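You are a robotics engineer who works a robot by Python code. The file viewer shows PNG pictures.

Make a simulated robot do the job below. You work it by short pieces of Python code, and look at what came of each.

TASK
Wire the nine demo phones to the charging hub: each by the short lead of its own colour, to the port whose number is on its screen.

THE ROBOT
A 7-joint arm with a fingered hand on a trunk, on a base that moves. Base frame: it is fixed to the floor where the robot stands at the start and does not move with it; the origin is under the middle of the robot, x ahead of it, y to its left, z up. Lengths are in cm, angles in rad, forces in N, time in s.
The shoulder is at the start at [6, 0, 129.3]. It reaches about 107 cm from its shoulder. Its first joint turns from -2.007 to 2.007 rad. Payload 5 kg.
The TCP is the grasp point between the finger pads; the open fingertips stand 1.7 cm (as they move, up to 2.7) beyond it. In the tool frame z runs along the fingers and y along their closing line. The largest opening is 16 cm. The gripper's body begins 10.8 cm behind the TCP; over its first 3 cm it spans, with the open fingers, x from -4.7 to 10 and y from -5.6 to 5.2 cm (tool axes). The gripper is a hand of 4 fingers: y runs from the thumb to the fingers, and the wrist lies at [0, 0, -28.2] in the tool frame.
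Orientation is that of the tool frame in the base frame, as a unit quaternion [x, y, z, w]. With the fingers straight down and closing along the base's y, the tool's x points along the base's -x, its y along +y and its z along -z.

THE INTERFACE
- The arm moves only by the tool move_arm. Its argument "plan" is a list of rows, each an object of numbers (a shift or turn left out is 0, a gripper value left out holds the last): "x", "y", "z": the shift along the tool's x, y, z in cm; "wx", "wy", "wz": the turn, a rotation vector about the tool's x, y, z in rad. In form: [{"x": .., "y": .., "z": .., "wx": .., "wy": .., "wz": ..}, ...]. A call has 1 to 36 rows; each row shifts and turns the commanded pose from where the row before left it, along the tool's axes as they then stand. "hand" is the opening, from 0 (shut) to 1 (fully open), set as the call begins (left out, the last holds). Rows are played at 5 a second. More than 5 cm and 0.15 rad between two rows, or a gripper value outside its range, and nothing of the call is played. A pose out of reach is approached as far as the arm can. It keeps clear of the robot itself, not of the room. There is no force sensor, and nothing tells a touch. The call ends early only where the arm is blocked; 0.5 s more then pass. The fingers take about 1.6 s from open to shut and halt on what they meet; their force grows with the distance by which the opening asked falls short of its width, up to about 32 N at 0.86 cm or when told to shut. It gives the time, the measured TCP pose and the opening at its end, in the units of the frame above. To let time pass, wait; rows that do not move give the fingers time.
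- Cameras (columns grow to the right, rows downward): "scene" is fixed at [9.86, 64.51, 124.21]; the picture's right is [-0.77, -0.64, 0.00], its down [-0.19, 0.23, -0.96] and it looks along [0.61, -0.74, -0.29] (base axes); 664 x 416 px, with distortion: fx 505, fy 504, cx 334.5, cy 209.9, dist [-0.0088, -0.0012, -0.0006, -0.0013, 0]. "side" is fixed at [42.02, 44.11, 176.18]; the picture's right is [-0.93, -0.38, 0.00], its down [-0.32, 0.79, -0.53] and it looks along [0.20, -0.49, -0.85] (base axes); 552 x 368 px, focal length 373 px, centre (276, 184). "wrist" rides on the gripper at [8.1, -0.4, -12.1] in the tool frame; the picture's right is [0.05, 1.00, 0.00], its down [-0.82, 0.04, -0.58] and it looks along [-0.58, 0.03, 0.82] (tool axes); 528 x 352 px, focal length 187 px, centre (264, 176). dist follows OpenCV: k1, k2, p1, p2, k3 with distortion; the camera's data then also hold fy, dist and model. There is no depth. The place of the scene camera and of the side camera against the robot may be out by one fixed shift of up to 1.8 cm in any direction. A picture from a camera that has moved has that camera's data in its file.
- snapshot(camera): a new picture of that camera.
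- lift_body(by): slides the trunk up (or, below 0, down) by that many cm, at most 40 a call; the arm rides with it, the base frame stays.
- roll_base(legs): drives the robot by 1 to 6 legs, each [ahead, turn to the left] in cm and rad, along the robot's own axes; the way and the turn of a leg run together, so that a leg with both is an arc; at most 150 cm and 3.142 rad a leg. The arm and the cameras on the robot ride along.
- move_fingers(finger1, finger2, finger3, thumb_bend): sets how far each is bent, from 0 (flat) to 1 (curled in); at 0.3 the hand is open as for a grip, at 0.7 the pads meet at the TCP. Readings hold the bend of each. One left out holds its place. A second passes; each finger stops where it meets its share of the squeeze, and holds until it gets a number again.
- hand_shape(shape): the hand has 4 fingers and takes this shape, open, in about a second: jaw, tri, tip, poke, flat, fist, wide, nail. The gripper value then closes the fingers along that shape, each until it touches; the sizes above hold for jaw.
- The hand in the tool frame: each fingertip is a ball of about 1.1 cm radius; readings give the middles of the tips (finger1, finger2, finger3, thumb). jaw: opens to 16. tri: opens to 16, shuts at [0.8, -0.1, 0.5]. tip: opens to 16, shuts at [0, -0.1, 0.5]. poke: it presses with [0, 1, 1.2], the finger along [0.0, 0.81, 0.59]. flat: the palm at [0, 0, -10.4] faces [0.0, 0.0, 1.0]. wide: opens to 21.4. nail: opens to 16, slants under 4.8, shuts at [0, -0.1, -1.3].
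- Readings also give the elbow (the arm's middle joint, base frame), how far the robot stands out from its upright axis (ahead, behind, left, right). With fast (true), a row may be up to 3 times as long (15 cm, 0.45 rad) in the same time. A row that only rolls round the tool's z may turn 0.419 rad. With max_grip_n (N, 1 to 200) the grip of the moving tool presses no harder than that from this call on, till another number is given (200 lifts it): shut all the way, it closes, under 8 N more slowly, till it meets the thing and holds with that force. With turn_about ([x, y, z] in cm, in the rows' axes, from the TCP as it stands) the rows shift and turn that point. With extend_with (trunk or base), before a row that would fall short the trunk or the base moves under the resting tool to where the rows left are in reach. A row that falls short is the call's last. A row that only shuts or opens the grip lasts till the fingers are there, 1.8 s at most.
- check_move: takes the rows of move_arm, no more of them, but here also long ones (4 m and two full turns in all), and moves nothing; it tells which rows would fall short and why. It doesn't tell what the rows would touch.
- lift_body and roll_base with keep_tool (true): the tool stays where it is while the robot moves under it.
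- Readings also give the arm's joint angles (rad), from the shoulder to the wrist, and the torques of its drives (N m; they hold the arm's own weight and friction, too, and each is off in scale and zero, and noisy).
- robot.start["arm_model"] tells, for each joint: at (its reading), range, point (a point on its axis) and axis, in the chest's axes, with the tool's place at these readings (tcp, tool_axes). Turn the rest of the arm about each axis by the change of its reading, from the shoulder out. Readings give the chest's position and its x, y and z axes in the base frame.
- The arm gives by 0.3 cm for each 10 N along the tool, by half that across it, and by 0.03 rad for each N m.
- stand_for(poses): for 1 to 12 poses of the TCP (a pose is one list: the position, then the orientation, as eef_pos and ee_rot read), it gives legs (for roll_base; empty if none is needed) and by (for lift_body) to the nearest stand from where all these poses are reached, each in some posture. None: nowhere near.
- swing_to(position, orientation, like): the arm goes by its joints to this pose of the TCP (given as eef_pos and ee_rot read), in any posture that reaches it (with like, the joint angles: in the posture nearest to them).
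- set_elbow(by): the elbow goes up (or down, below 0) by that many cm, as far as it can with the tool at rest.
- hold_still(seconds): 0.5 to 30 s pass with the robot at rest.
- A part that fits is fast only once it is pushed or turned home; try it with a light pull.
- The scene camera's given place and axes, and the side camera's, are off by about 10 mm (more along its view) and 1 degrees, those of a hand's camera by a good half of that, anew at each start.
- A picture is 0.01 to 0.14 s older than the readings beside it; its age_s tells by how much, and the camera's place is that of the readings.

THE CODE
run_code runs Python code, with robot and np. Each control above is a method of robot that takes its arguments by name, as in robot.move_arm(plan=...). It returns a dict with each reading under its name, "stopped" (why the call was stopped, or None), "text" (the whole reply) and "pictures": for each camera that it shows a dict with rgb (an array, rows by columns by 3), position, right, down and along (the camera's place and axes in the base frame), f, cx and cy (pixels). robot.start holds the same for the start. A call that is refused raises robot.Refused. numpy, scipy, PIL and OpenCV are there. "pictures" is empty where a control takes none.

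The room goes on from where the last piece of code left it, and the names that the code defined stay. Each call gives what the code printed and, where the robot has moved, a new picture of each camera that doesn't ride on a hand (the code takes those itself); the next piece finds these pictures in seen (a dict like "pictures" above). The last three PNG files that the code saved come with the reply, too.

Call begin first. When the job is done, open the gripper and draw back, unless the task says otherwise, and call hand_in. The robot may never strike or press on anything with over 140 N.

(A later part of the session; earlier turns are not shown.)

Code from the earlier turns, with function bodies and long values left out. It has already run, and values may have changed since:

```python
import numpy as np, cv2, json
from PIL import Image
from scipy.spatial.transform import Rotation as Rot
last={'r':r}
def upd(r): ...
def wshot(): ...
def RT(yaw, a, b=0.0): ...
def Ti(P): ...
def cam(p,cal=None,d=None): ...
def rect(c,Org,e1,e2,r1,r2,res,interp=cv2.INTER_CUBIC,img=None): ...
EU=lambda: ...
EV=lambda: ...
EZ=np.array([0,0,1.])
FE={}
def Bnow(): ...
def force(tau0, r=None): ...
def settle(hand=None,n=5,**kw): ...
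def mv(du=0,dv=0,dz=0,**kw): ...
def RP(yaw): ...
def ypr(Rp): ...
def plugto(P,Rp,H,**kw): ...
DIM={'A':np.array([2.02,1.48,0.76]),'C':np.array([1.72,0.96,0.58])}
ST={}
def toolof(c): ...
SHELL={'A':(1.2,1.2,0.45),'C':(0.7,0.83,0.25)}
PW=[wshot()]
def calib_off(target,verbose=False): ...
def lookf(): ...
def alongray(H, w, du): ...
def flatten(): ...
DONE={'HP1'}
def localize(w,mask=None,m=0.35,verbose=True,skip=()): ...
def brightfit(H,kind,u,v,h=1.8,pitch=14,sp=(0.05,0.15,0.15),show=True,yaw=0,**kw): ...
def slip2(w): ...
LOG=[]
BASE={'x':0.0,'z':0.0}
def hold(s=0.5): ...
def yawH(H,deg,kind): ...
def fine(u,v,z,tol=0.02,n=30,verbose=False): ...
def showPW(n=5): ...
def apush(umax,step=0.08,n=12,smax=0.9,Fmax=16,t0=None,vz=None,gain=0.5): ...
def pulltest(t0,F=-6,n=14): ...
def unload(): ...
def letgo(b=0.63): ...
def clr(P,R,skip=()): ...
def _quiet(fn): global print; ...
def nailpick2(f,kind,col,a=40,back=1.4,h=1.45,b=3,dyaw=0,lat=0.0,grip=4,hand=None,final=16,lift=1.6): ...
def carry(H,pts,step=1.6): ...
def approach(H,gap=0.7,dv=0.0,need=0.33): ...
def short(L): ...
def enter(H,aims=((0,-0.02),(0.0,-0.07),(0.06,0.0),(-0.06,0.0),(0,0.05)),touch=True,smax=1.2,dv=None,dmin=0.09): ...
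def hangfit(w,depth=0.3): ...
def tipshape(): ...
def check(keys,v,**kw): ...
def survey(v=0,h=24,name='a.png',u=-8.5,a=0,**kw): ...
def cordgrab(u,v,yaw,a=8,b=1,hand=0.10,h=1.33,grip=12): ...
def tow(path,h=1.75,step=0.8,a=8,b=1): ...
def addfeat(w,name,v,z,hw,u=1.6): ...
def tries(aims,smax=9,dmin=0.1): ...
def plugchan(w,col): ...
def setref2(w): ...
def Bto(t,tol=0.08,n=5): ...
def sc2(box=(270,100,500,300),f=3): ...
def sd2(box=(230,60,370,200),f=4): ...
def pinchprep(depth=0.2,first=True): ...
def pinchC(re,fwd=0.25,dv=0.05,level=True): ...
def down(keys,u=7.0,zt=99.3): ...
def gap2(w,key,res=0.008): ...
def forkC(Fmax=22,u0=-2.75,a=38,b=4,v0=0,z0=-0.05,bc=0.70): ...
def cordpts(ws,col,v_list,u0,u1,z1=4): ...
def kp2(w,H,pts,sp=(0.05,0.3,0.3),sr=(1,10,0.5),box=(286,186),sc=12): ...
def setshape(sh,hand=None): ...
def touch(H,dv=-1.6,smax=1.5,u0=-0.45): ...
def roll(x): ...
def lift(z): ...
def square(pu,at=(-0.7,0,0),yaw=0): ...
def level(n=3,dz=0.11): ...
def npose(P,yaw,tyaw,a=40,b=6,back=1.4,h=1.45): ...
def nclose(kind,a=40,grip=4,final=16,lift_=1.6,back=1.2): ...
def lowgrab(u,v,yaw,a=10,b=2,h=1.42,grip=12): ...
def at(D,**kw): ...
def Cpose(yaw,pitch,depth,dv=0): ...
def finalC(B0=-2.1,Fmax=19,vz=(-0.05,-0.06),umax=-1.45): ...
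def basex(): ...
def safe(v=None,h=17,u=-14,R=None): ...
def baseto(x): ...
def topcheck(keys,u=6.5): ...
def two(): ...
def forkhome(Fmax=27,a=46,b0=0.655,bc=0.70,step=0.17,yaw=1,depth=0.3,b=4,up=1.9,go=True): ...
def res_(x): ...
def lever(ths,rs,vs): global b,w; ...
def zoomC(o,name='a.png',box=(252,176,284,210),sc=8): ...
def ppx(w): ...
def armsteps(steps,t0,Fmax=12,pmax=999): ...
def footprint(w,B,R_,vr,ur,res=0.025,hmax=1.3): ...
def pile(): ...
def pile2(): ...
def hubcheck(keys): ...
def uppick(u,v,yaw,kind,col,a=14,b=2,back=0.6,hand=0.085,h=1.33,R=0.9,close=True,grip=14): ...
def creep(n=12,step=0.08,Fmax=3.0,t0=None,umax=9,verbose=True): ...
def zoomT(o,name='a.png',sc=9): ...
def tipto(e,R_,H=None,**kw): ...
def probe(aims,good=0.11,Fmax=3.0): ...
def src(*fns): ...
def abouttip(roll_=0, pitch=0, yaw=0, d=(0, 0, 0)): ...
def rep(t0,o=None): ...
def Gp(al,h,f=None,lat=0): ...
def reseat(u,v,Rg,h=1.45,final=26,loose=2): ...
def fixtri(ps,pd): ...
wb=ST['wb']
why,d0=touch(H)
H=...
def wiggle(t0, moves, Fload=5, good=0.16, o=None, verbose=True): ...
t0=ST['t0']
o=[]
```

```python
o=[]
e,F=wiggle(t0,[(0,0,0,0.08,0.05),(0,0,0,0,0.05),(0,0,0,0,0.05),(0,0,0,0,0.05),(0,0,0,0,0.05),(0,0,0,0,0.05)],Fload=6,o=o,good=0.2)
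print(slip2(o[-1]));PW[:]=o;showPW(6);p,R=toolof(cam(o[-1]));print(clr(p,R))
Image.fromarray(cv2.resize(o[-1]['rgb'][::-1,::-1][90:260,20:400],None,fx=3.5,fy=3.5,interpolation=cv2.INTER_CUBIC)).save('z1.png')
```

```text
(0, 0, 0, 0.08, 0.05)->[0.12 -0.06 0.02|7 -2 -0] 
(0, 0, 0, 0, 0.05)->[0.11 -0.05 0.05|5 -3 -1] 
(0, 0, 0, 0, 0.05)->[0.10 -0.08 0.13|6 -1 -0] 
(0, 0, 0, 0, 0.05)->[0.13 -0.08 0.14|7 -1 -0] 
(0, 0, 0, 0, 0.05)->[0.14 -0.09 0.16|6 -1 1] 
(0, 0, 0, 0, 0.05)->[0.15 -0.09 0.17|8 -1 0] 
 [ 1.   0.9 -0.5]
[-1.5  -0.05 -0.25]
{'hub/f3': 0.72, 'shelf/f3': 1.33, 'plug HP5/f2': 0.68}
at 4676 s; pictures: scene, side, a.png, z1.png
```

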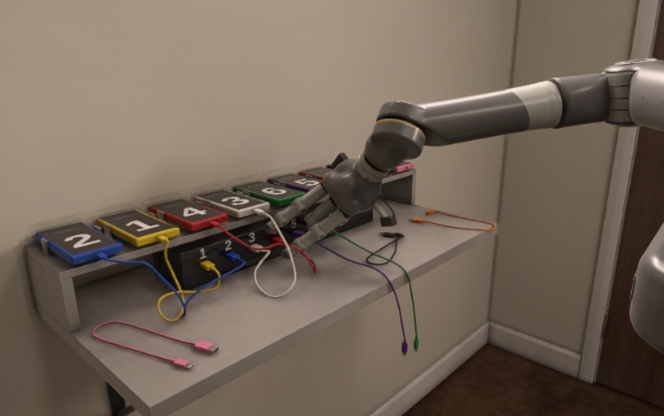

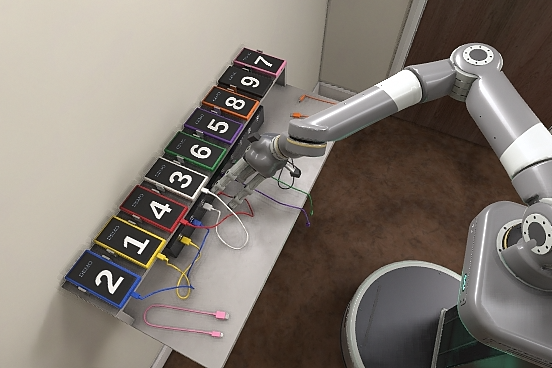

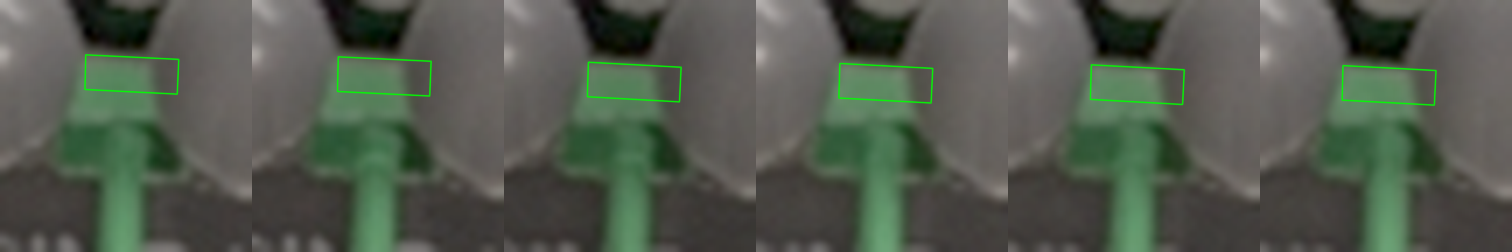

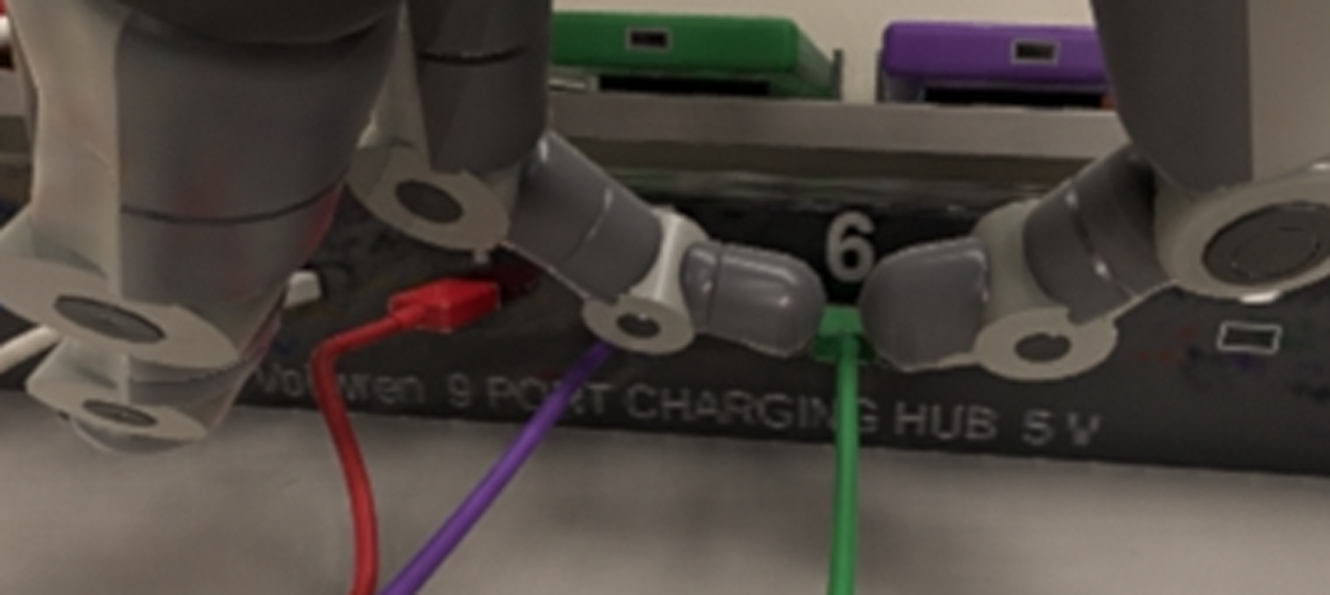

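```python
o=[]
for i in range(8):
    mv(0.08,np.clip(-0.4*(e[1]+0.02),-0.03,0.03),0.015 if i<3 else 0,check=False);e,F=rep(t0,o);print('     ',slip2(o[-1]).round(1))
    if F[0]>13 or e[0]>0.6: break
PW[:]=o;showPW(6)
```

```text
0.14 -0.09 0.21 | F 9.8 0.4 0.4 | ypr [ 1.   0.7 -0.5] {}
      [-1.6 -0.1 -0.3]
0.15 -0.10 0.23 | F 10.4 0.2 -0.2 | ypr [ 0.9  0.7 -0.5] {}
      [-1.9 -0.  -0.4]
0.16 -0.11 0.22 | F 13.1 2.5 0.3 | ypr [ 0.9  0.7 -0.5] {}
      [-1.7 -0.1 -0.5]
at 4677 s; pictures: scene, side, a.png
```

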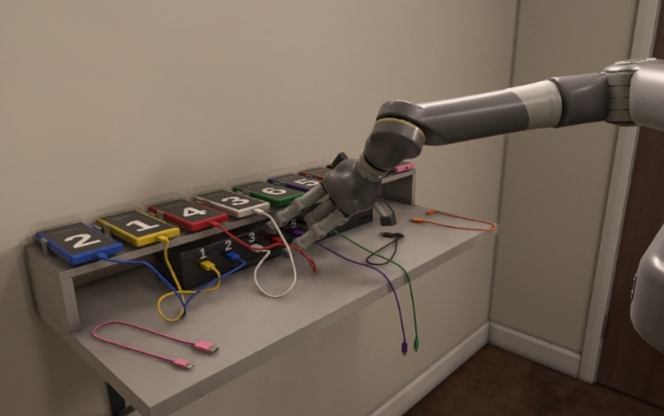

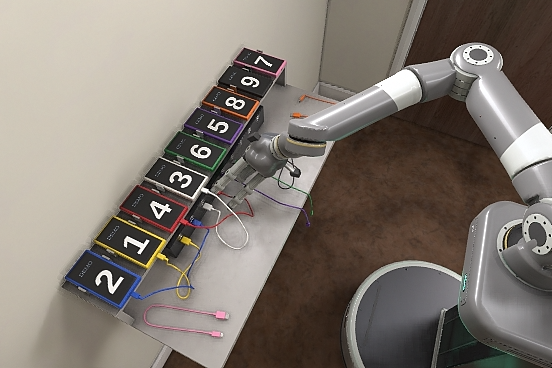

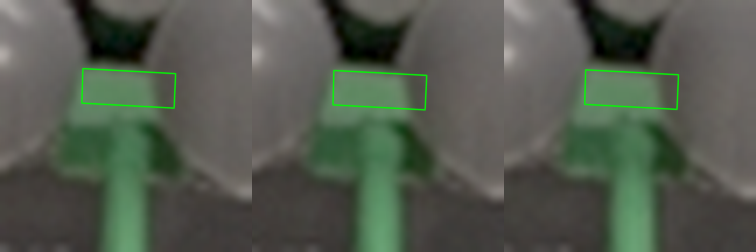

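```python
mv(-0.35,0,0,check=False);unload();mv(-1.0,0,0,check=False);w,e=lookf();print(e.round(2),slip2(w).round(1));baseto(0)
Hold=ST['H']
H=brightfit(Hold,'A',-7.5,-7.7,h=3.0,pitch=12,sp=(0.03,0.1,0.1),sr=(3,6,3));wb=ST['wb']
print(wb['tips'][[1,3]])
```

```text
[-0.87 -0.09  0.38] [-2.2 -0.1 -0.2]
  edges {'left': (-0.03, 4), 'right': (0.18, 2), 'botL': (0.11, 3), 'botR': (-0.11, 3), 'rearR': (0.3, 2), 'tip': (0.02, 6)}
 [-7.57 -7.36 88.08] [ -0.63 -15.05   1.62] rms 0.36 n 20 dx [-0.    0.   -0.09  1.68  3.3  -0.84]
[[-0.06  1.31 -1.07]
 [-0.05 -1.67 -1.2 ]]
at 4681 s; pictures: scene, side, z1.png
```

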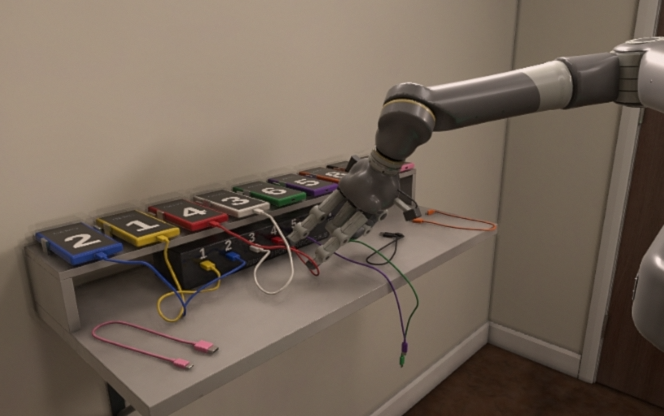

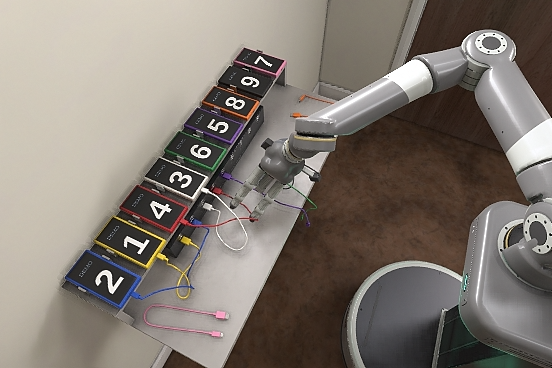

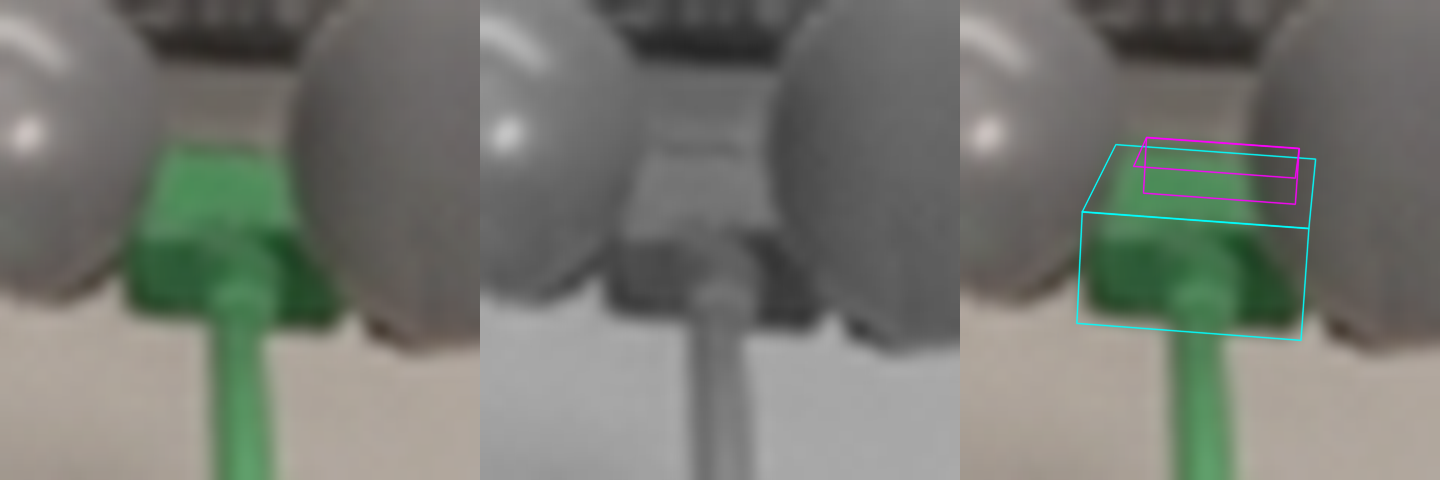

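```python
H=yawH(H,0.6,'A');ST['H']=H
def sq2(pu,yaw=0,rl=0,at=(-0.7,0,0)):
    H=ST['H'];k=ST['kind'];Lt=DIM[k][0]/2+SHELL[k][0];Rq=RP(yaw)*Rot.from_euler('y',-pu,degrees=True)*Rot.from_euler('x',rl,degrees=True)
    P=ST['port']+at[0]*EU()+at[1]*EV()+at[2]*EZ-Rq.apply([Lt,0,0]);plugto(P,Rq,H,step=0.7,pad=1,check=False);hold();calib_off(None);plugto(P,Rq,H,step=0.6,pad=1,check=False)
    w,e=lookf();p,R=toolof(cam(w));print('  sq',e.round(2),np.round(ypr(ST['f'][1]),1),'tool',np.round(ypr(R*RT(0,0).inv()),1),{k:v for k,v in clr(p+(0.35-e[0])*EU(),R).items() if v<0.6})
sq2(-1.5,0.5,0.7,at=(-2.0,-1.6,0.2));sq2(-1.5,0.5,0.7,at=(-0.7,-1.6,0))
fine(-0.4,-1.6,0,tol=0.1);o,t0,L=creep(n=12,Fmax=2.2,umax=0.5);d0=L[-1,0];roll(-0.6)
ST['H']=H=alongray(H,wb,-d0);mv(0,1.6,0,check=False,step=0.6)
o,t0,L=probe([(0,0),(-0.07,0),(0.07,0),(0,0.07),(0,-0.07)],good=0.14)
```

```text
sq [-1.99 -1.58  0.17] [ 0.4 -1.4  0.8] tool [ 1.2 41.7 -1. ] {'hub/f3': 0.52}
  sq [-0.74 -1.6   0.  ] [ 0.4 -1.5  0.8] tool [ 1.1 41.6 -1. ] {'hub/f3': 0.47}
  fine r [-0.35 -1.62 -0.01]
   [-0.26 -1.61 -0.01|-1 0 2] [-0.16 -1.59 -0.02|0 0 1] [-0.07 -1.59 -0.00|0 0 0] [0.00 -1.60 0.02|0 -0 2] [0.03 -1.58 -0.00|1 -0 2] [0.04 -1.57 -0.02|2 -0 2] [0.04 -1.57 -0.02|2 -0 1]
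  fine Mmrll [-0.29 -0.01 -0.02]
  aim 0 0 -> [0.08 0.   0.06 1.46 0.13 0.53] at [0.   0.08]
  fine mllllmm [-0.36 -0.11 -0.01]
  aim -0.07 0 -> [ 0.03 -0.07 -0.    5.13  1.05 -4.05] at [-0.1   0.01]
  fine mrmmm [-0.3   0.04 -0.  ]
  aim 0.07 0 -> [ 0.09  0.04  0.07  3.04 -0.25 -0.27] at [0.05 0.05]
  fine l [-0.3  -0.01  0.09]
  aim 0 0.07 -> [ 0.09  0.01  0.12  1.91 -0.84  1.16] at [0.01 0.14]
  fine mmmmmmmmmllllmmmllll [-0.35 -0.03 -0.06]
  aim 0 -0.07 -> [-0.01  0.03 -0.02  1.6   0.14  0.84] at [ 0.02 -0.03]
at 4754 s; pictures: scene, side, a.png
```

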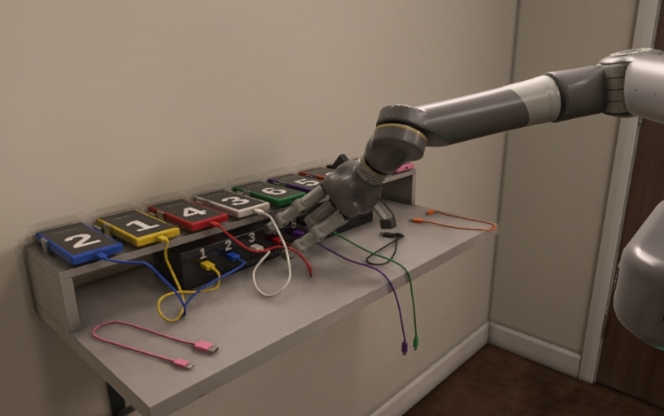

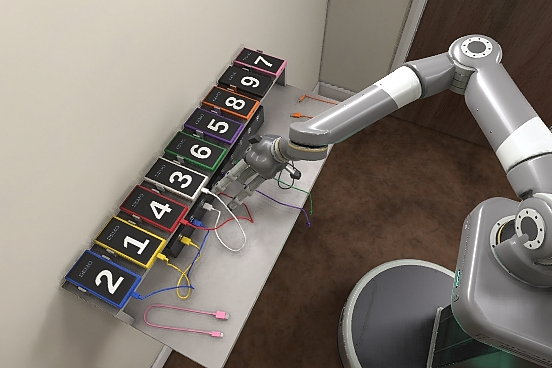

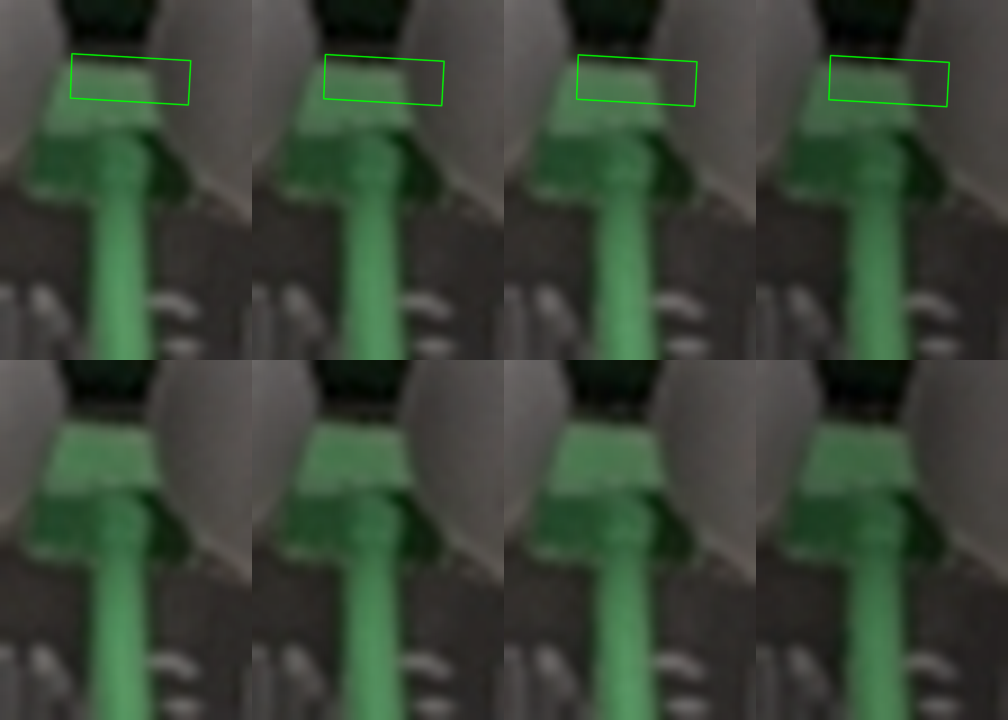

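```python
roll(-0.45);fine(-0.27,0.03,0.08,tol=0.025);setref2(ST['w'])
o,t0,L=creep(n=10,Fmax=3,umax=0.3);e=ST['e'];e0=e.copy();o=[]
for i in range(9):
    mv(0.08,np.clip(-0.5*(e[1]-e0[1]),-0.03,0.03),np.clip(-0.5*(e[2]-e0[2]),-0.03,0.03),check=False);e,F=rep(t0,o);print('     ',slip2(o[-1]).round(1))
    if F[0]>13 or e[0]>0.6: break
PW[:]=o;showPW(6)
```

```text
fine rmmlmmllll [-0.18 -0.01  0.06]
   [-0.12 0.01 0.02|-1 0 1] [-0.04 0.01 0.03|-3 -1 2] [0.07 0.04 0.00|2 1 -2] [0.06 0.02 0.06|0 0 1] [0.08 0.02 0.06|2 0 1] [0.08 0.00 0.08|1 -0 2] [0.08 -0.01 0.07|2 0 -0]
0.08 -0.02 0.08 | F 3.0 0.2 0.2 | ypr [ 0.4 -1.5  0.8] {}
      [-0.  -0.1 -0.1]
0.08 -0.02 0.07 | F 4.9 0.0 -0.9 | ypr [ 0.4 -1.5  0.8] {}
      [ 0.1 -0.1 -0.2]
0.08 -0.03 0.07 | F 3.1 0.4 0.2 | ypr [ 0.5 -1.6  0.8] {}
      [ 0.1 -0.1 -0.2]
0.09 -0.03 0.07 | F 6.6 1.4 -0.5 | ypr [ 0.4 -1.6  0.8] {}
      [ 0.1 -0.1 -0.2]
0.11 -0.06 0.08 | F 11.2 2.9 -1.4 | ypr [ 0.4 -1.6  0.8] {}
      [ 0.1 -0.1 -0.4]
0.11 -0.06 0.06 | F 10.0 0.9 -0.9 | ypr [ 0.4 -1.6  0.8] {}
      [ 0.1 -0.  -0.3]
0.12 -0.08 0.03 | F 13.1 2.6 -0.3 | ypr [ 0.4 -1.7  0.8] {}
      [ 0.5  0.  -0.3]
at 4770 s; pictures: scene, side, a.png
```

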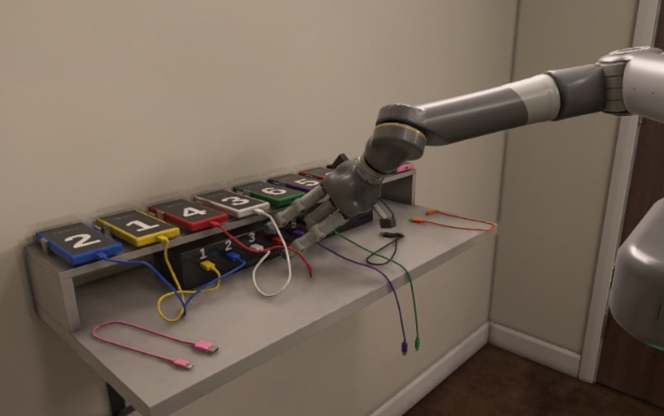

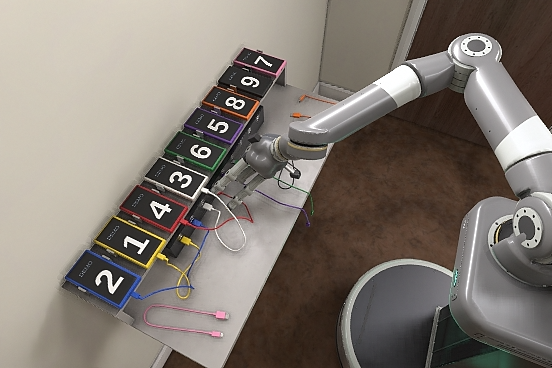

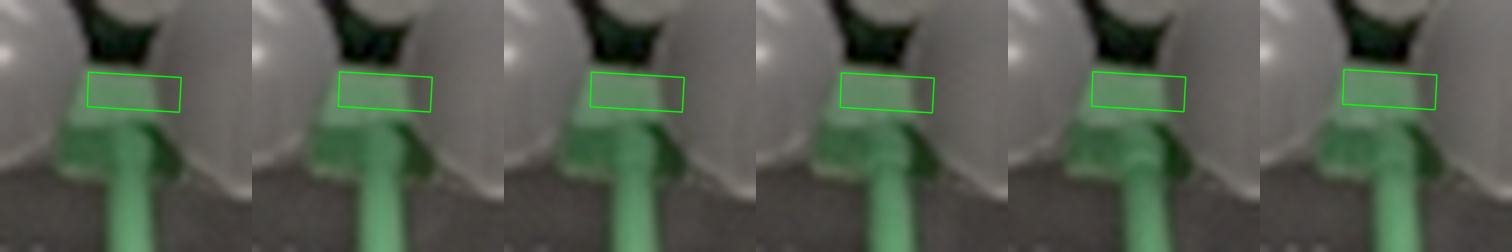

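```python
mv(-0.25,0,0,check=False);e,F=rep(t0,o)
for l in LOG: print(l)
print({k:Ti(FE[k]['X']).round(2).tolist() for k in FE if k.startswith('HP')})
print(o[-1].get('ob'))
```

```text
0.12 -0.07 0.05 | F 10.7 2.9 -0.7 | ypr [ 0.4 -1.6  0.8] {}
('HP2', -0.08, np.float64(-0.135197799237464), np.float64(0.04802454852666216), np.float64(0.11841466543621948), 'no')
('HP2', -0.08, np.float64(-0.10595069293706438), np.float64(-0.0857681522371685), np.float64(0.053637614049421245), 'no')
('HP2', -0.08, np.float64(-0.12638470199565366), np.float64(-0.009676980533557256), np.float64(0.08492237300190197), 'no')
('HP2', -0.08, np.float64(-0.12241221950894987), np.float64(0.07856072518414337), np.float64(0.10791893738850433), 'no')
('HP2', -0.08, np.float64(0.14224396351167767), np.float64(0.04417529724749514), np.float64(0.06167952786819342), 'slip')
('HP2', 0, -0.02, 'stall', [0.08, -0.02, 0.01, 0.18, -0.1, -0.15, -0.15])
('HP4', 0, -0.02, 'stall', [0.27, 0.02, -0.21, 1.25, 0.7])
('Pblue', 0, -0.02, 'stall', [0.0, 0.04, 0.03, 0.5, -1.05])
('Pblue', 0.0, -0.07, 'slip', [-0.08, 0.01, 0.02, 0.35, -1.9])
('Pblue', 0, -0.07, 'stall', [0.01, 0.06, -0.02, 0.55, -0.8])
('Pblue', 0.07, -0.07, 'stall', [0.0, 0.16, -0.06, -0.0, -0.45])
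('Pblue', -0.07, -0.07, 'stall', [0.09, -0.04, -0.04, -0.2, -2.55])
('Pred', -0.03, -0.05, 'slip', [0.52, 0.03, -0.03, -1.6, 2.5])
('HP3', 0, -0.02, 'stall', [0.28, 0.11, 0.01, -0.6, -0.1])
('HP3', 0, -0.02, 'stall', [0.1, 0.07, 0.02, -0.15, -0.05])
('HP3', 0, -0.08, 'stall', [0.07, 0.06, -0.09, 0.8, -0.15])
('HP3', 0.07, 0, 'stall', [0.09, 0.04, 0.02, -0.65, -0.05])
('HP3', -0.07, 0, 'stall', [0.09, 0.01, 0.01, -0.0, 0.1])
('HP3', 0, -0.04, 'stall', [0.1, 0.03, 0.02, -0.05, 0.1])
('HP4', 0, -0.04, 'stall', [0.13, 0.02, 0.01, -0.35, -0.05])
('Pred', -0.03, -0.05, 'far', [0.6, 0.06, -0.25, -0.4, 0.8])
('HP5', 0, -0.04, 'stall', [0.15, 0.02, -0.03, -0.2, -0.0])
('Pwhite', 0.05, -0.02, [0.04, 0.09, 0.02, 2.97, 0.18, 0.29])
('Pwhite', 0.04, -0.09, [0.07, 0.06, -0.06, 4.1, 0.46, 0.56])
('Pwhite', -0.03, -0.09, [0.01, -0.04, -0.09, 3.07, -0.33, 0.21])
('Pwhite', 0.04, 0.06, [0.0, 0.07, 0.1, 2.24, 0.34, 0.45])
('HP6', 0, -0.04, 'stall', [0.06, 0.03, 0.0, -0.15, -0.0])
('HP6', 0, 0, [0.08, 0.0, 0.06, 1.46, 0.13, 0.53])
('HP6', -0.07, 0, [0.03, -0.07, -0.0, 5.13, 1.05, -4.05])
('HP6', 0.07, 0, [0.09, 0.04, 0.07, 3.04, -0.25, -0.27])
('HP6', 0, 0.07, [0.09, 0.01, 0.12, 1.91, -0.84, 1.16])
('HP6', 0, -0.07, [-0.01, 0.03, -0.02, 1.6, 0.14, 0.84])
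{'HP1': [1.26, 18.29, 88.98], 'HP2': [1.27, 13.12, 88.97], 'HP3': [1.29, 7.92, 88.95], 'HP4': [1.29, 2.72, 88.94], 'HP5': [1.29, -2.47, 88.95], 'HP6': [1.31, -7.66, 88.93], 'HP7': [1.32, -12.86, 88.92], 'HP8': [1.32, -18.04, 88.91], 'HP9': [1.34, -23.25, 88.89]}
['H6', 'Porange', 'HP8', 'H9', 'HP9']
at 4771 s; pictures: scene, side
```

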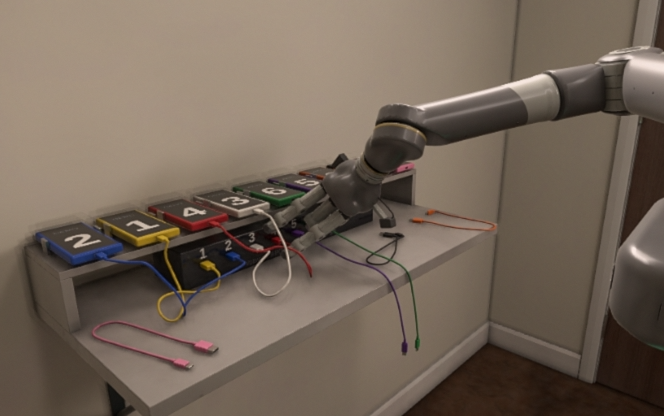

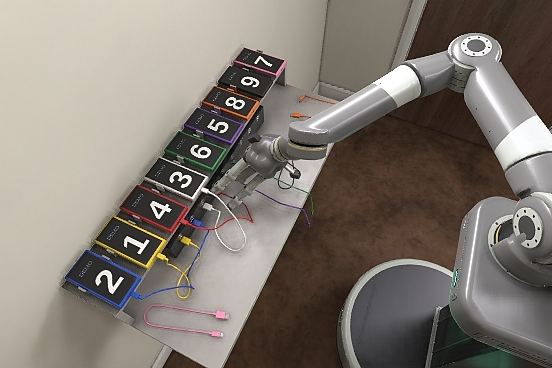

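```python
unload();roll(-0.6);settle(0.0,max_grip_n=15);flatten();w,e=lookf();print(slip2(w).round(1),w['tips'][[1,3]])
for rl in(-0.6,-2.0,2.0):
    sq2(-0.8,0.3,rl,at=(-0.55,0.0,0.09))
    fine(-0.27,0.02,0.08,tol=0.03);setref2(ST['w']);o,t0,L=creep(n=11,Fmax=3.5,umax=0.3);print(slip2(o[-1]).round(1))
    if L[-1,0]>0.15: break
    roll(-0.6)
zoomT(o[-4:])
```

```text
idle [2.99, 12.61, -1.6] [-2.97, 11.34, -0.52]
[ 0.3 -0.3  0. ] [[-0.02  1.39 -1.06]
 [-0.05 -1.67 -1.2 ]]
  sq [-0.59 -0.04  0.12] [ 0.2 -1.1 -0.5] tool [ 2.2 42.  -2.8] {'hub/f3': -0.39, 'plug HP5/f2': 0.45}
  fine r [-0.3   0.02  0.1 ]
   [-0.16 0.01 0.11|-0 -0 -1] [-0.05 0.02 0.10|-2 -1 -1] [0.00 0.05 0.10|2 0 -2] [0.08 0.03 0.07|3 1 -1] [0.07 0.03 0.11|2 0 0] [0.08 0.03 0.11|2 -0 0] [0.08 0.01 0.10|1 -0 0]
[-0.4 -0.1 -0.1]
  sq [-0.65 -0.04  0.12] [ 0.3 -0.7 -2.1] tool [ 3.7 42.3 -4.9] {'hub/f3': -0.27, 'plug HP5/f2': 0.34}
  fine Mm [-0.3   0.02  0.09]
   [-0.20 0.03 0.12|1 -0 -0] [-0.09 0.03 0.10|1 -0 -1] [-0.02 0.04 0.13|-1 -1 1] [0.05 0.05 0.12|-1 -1 2] [0.07 0.06 0.09|1 -0 2] [0.07 0.05 0.09|2 0 1] [0.07 0.05 0.09|2 -0 1]
[-0.4 -0.1 -0.2]
  sq [-0.57 -0.04  0.09] [ 0.2 -0.6  2.2] tool [-0.3 42.5  0.9] {'hub/f3': -0.2, 'plug HP5/f2': 0.58}
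  fine r [-0.21  0.02  0.09]
   [-0.14 0.02 0.12|-1 0 1] [-0.05 0.02 0.12|0 0 -1] [0.05 0.04 0.09|1 0 -1] [0.07 0.04 0.12|-0 -0 2] [0.07 0.03 0.11|1 0 -0] [0.07 0.03 0.10|2 -0 1]
[-0.5 -0.1 -0.2]
at 4808 s; pictures: scene, side, a.png
```

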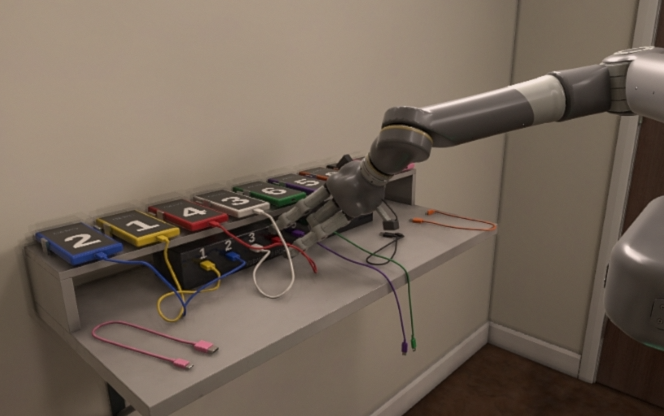

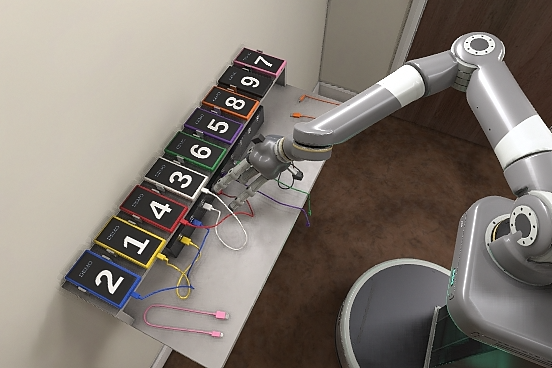

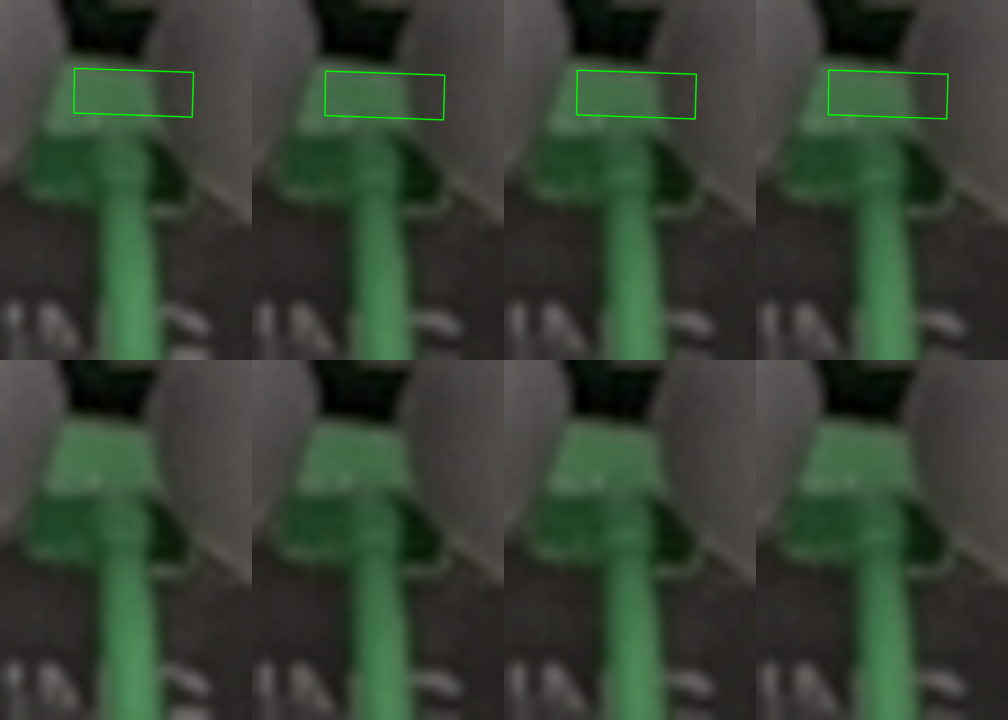

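```python
flatten()
sq2(-0.8,0.3,0.3,at=(-0.55,0.0,0.15))
def probe2(aims,good=0.14,Fmax=3.0,tol=0.03):
    for v,z in aims:
        if ST['e'][0]>-0.2: roll(-0.5)
        if not fine(-0.25,v,z,tol=tol): continue
        setref2(ST['w']);o,t0,L=creep(n=11,Fmax=Fmax,umax=0.3,verbose=False);print('  aim',v,z,'->',L[-2:,:3].mean(0).round(2),'F',L[-1,3:].round(0),'slip',slip2(o[-1]).round(1));LOG.append((ST['key'],v,z,L[-1].round(2).tolist()))
        if L[-2:,0].mean()>good: break
    return o,t0,L
o,t0,L=probe2([(0.02,0.16),(0.02,0.22),(0.09,0.12),(-0.06,0.12)]);zoomT(o[-4:])
```

```text
idle [2.99, 12.61, -1.6] [-3.11, 11.3, -0.44]
  sq [-0.5  -0.03  0.16] [ 0.1 -0.8  0.2] tool [ 1.4 42.3 -1.8] {'hub/f3': -0.44, 'plug HP5/f2': 0.51}
  fine rml [-0.28 -0.    0.16]
  aim 0.02 0.16 -> [0.08 0.05 0.15] F [ 5.  0. -1.] slip [-0.8 -0.1 -0.2]
  fine rm [-0.26  0.01  0.19]
  aim 0.02 0.22 -> [-0.04  0.02  0.2 ] F [ 3.  1. -1.] slip [-0. -0.  0.]
  fine rmmlllmm [-0.15  0.06  0.14]
  aim 0.09 0.12 -> [0.09 0.07 0.13] F [ 2. -1.  2.] slip [-0.4 -0.1 -0.1]
  fine rmrmmmmmmmmllll [-0.23 -0.06  0.12]
  aim -0.06 0.12 -> [ 0.1  -0.04  0.14] F [ 5.  0. -1.] slip [-0.6 -0.1 -0.1]
at 4858 s; pictures: scene, side, a.png
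```

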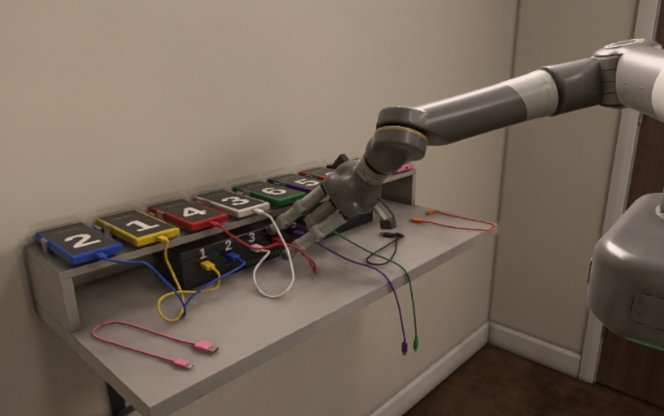

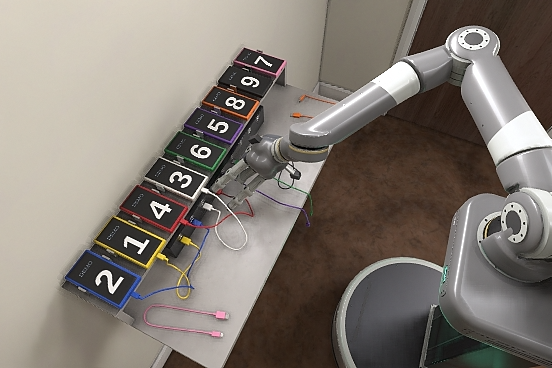

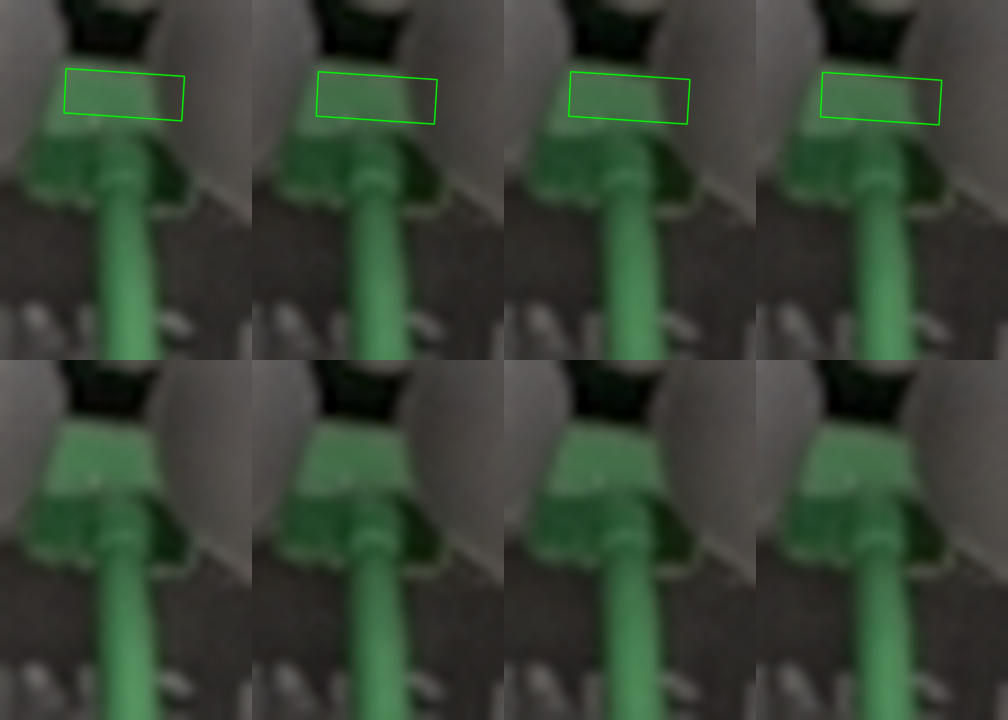

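```python
i0=np.hstack([sc2((240,170,400,290),4),sd2((185,125,305,245),4)])
roll(-0.6);print(basex());mv(-2,0,0.3,check=False);baseto(0);flatten();print(last['r']['bend'],last['r']['fingertips'])
Image.fromarray(np.vstack([i0,np.hstack([sc2((240,170,400,290),4),sd2((185,125,305,245),4)])])).save('a.png');print(Ti(Bnow()),BASE,last['r']['chest position'])
```

```text
3.84
  idle [2.99, 12.61, -1.6] [-3.06, 11.3, -0.56]
[0.0, 0.73, 0.11, 0.6] [[2.99, 12.61, -1.6], [-0.05, 1.3, -1.14], [-3.06, 11.3, -0.56], [-0.05, -1.67, -1.2]]
[-8.44 -7.95 90.49] {'x': 0.04, 'z': np.float64(0.30137284605268977)} [0.01, -0.01, 116.74]
at 4865 s; pictures: scene, side, a.png
```

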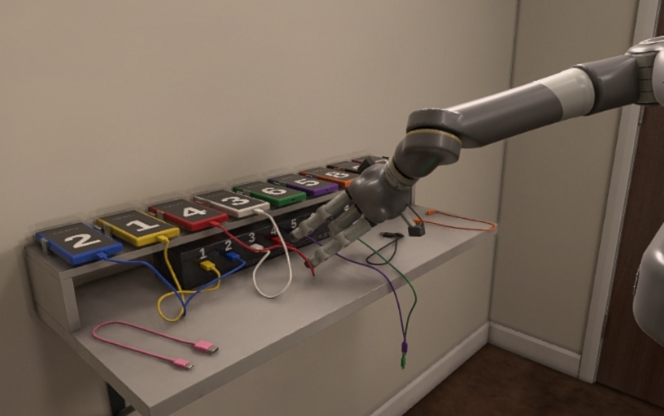

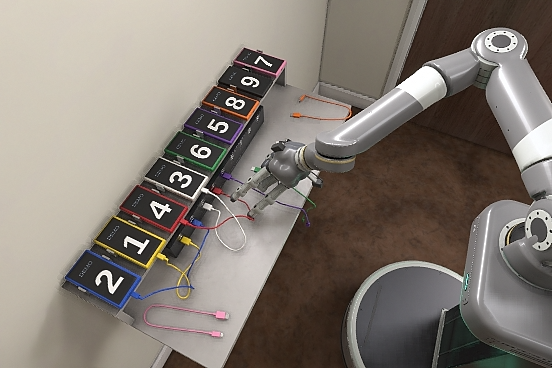

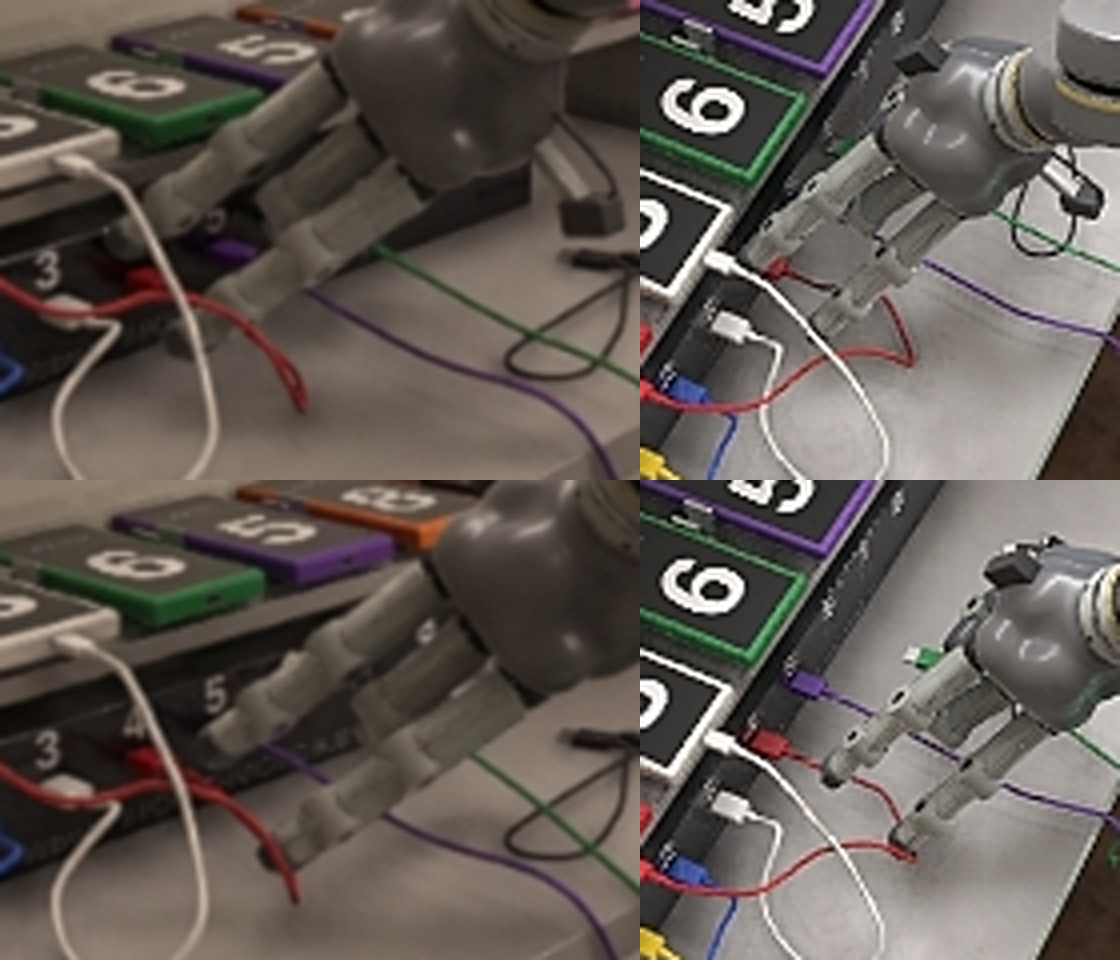

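```python
mv(2,0,0,check=False);upd(robot.move_fingers(finger3=0.3));flatten();print(last['r']['bend'])
if last['r']['bend'][2]>0.04:
    upd(robot.move_arm(plan=[{}],max_grip_n=30));flatten();upd(robot.move_arm(plan=[{}],max_grip_n=16));print(last['r']['bend'],last['r']['fingertips'])
sq2(1.0,0.8,0.3,at=(-0.7,0.0,0.08))
fine(-0.27,0.02,0.07,tol=0.03);setref2(ST['w']);o,t0,L=creep(n=11,Fmax=3.0,umax=0.3);print(slip2(o[-1]).round(1))
level(n=2)
```

```text
idle [2.99, 12.61, -1.6] [-2.89, 11.41, -0.52]
[0.0, 0.73, 0.1, 0.6]
  idle [2.99, 12.61, -1.6] [-3.02, 12.54, -1.56]
[0.0, 0.73, 0.0, 0.6] [[2.99, 12.61, -1.6], [-0.05, 1.3, -1.14], [-3.02, 12.54, -1.56], [-0.05, -1.67, -1.2]]
  sq [-0.7   0.16  0.09] [0.7 1.2 0.3] tool [ 1.9 44.3 -1.7] {'plug HP5/f2': 0.36}
  fine Mmml [-0.25 -0.01  0.09]
   [-0.25 -0.02 0.11|3 1 -2] [-0.19 -0.02 0.14|2 1 -1] [-0.09 -0.02 0.14|1 0 -1] [0.03 -0.00 0.13|2 1 -1] [0.08 0.01 0.15|1 0 1] [0.09 -0.01 0.13|3 1 -1] [0.10 -0.02 0.12|5 1 -1]
[-0.3  0.  -0.2]
   [ 0.09 -0.03  0.19] [-0.7 -0.1 -0. ] [-3.9 -1.1  2.1]
   [ 0.14 -0.08  0.34] [-2.   0.1 -0.1] [-4.5 -1.   1.9]
   stall [0.15 -0.09 0.40|-0.4 -0.0] [0.16 -0.08 0.40|-0.4 -0.0] [0.15 -0.08 0.39|-0.4 -0.0]
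at 4889 s; pictures: scene, side, a.png
```

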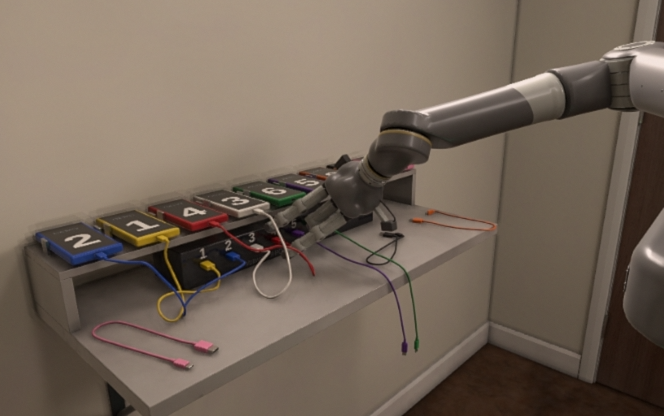

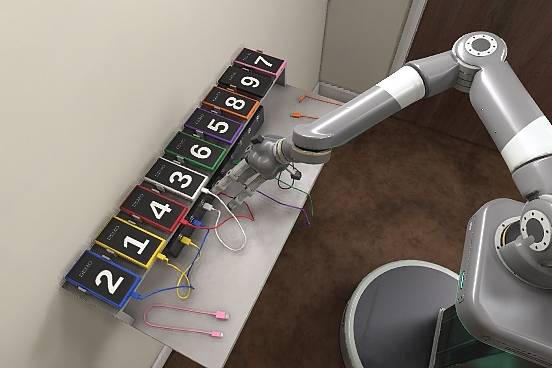

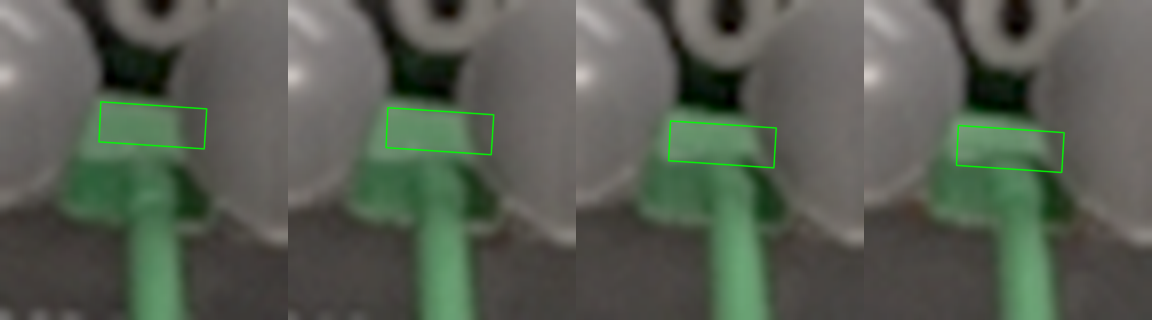

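```python
unload();roll(-0.8);baseto(0);w,e=lookf();print(e.round(2))
mv(-1.3-e[0],0,-1.2-e[2],check=False,step=0.6);hold()
def avgshot(n=8):
    ws=[wshot() for i in range(n)];w=dict(ws[0]);w['rgb']=np.uint8(np.mean([x['rgb'] for x in ws],0).round());localize(w,verbose=False,skip=DONE);return w
def portims(w,keys,gain=2.2):
    out=[]
    for k in keys:
        im=rect(cam(w),FE[k]['X'],-EV(),-EZ,(-1.2,1.2),(-0.9,0.9),0.008)[0];out.append(np.uint8(255*(im/255.)**(1/gain)))
    return np.hstack(out)
w=avgshot();a1=portims(w,['HP6','HP7','HP8','HP9'])
mv(-0.5,-2.6,1.2,check=False,step=0.6);mv(0,0,2.2,check=False,step=0.8);hold();w=avgshot();a2=portims(w,['HP6','HP7','HP8','HP9'])
Image.fromarray(np.vstack([a1,a2])).save('a.png')
Image.fromarray(cv2.resize(w['rgb'][::-1,::-1][90:260,100:480],None,fx=3.5,fy=3.5,interpolation=cv2.INTER_CUBIC)).save('z1.png')
```

```text
[-0.64 -0.12  0.35]
at 4895 s; pictures: scene, side, a.png, z1.png
```

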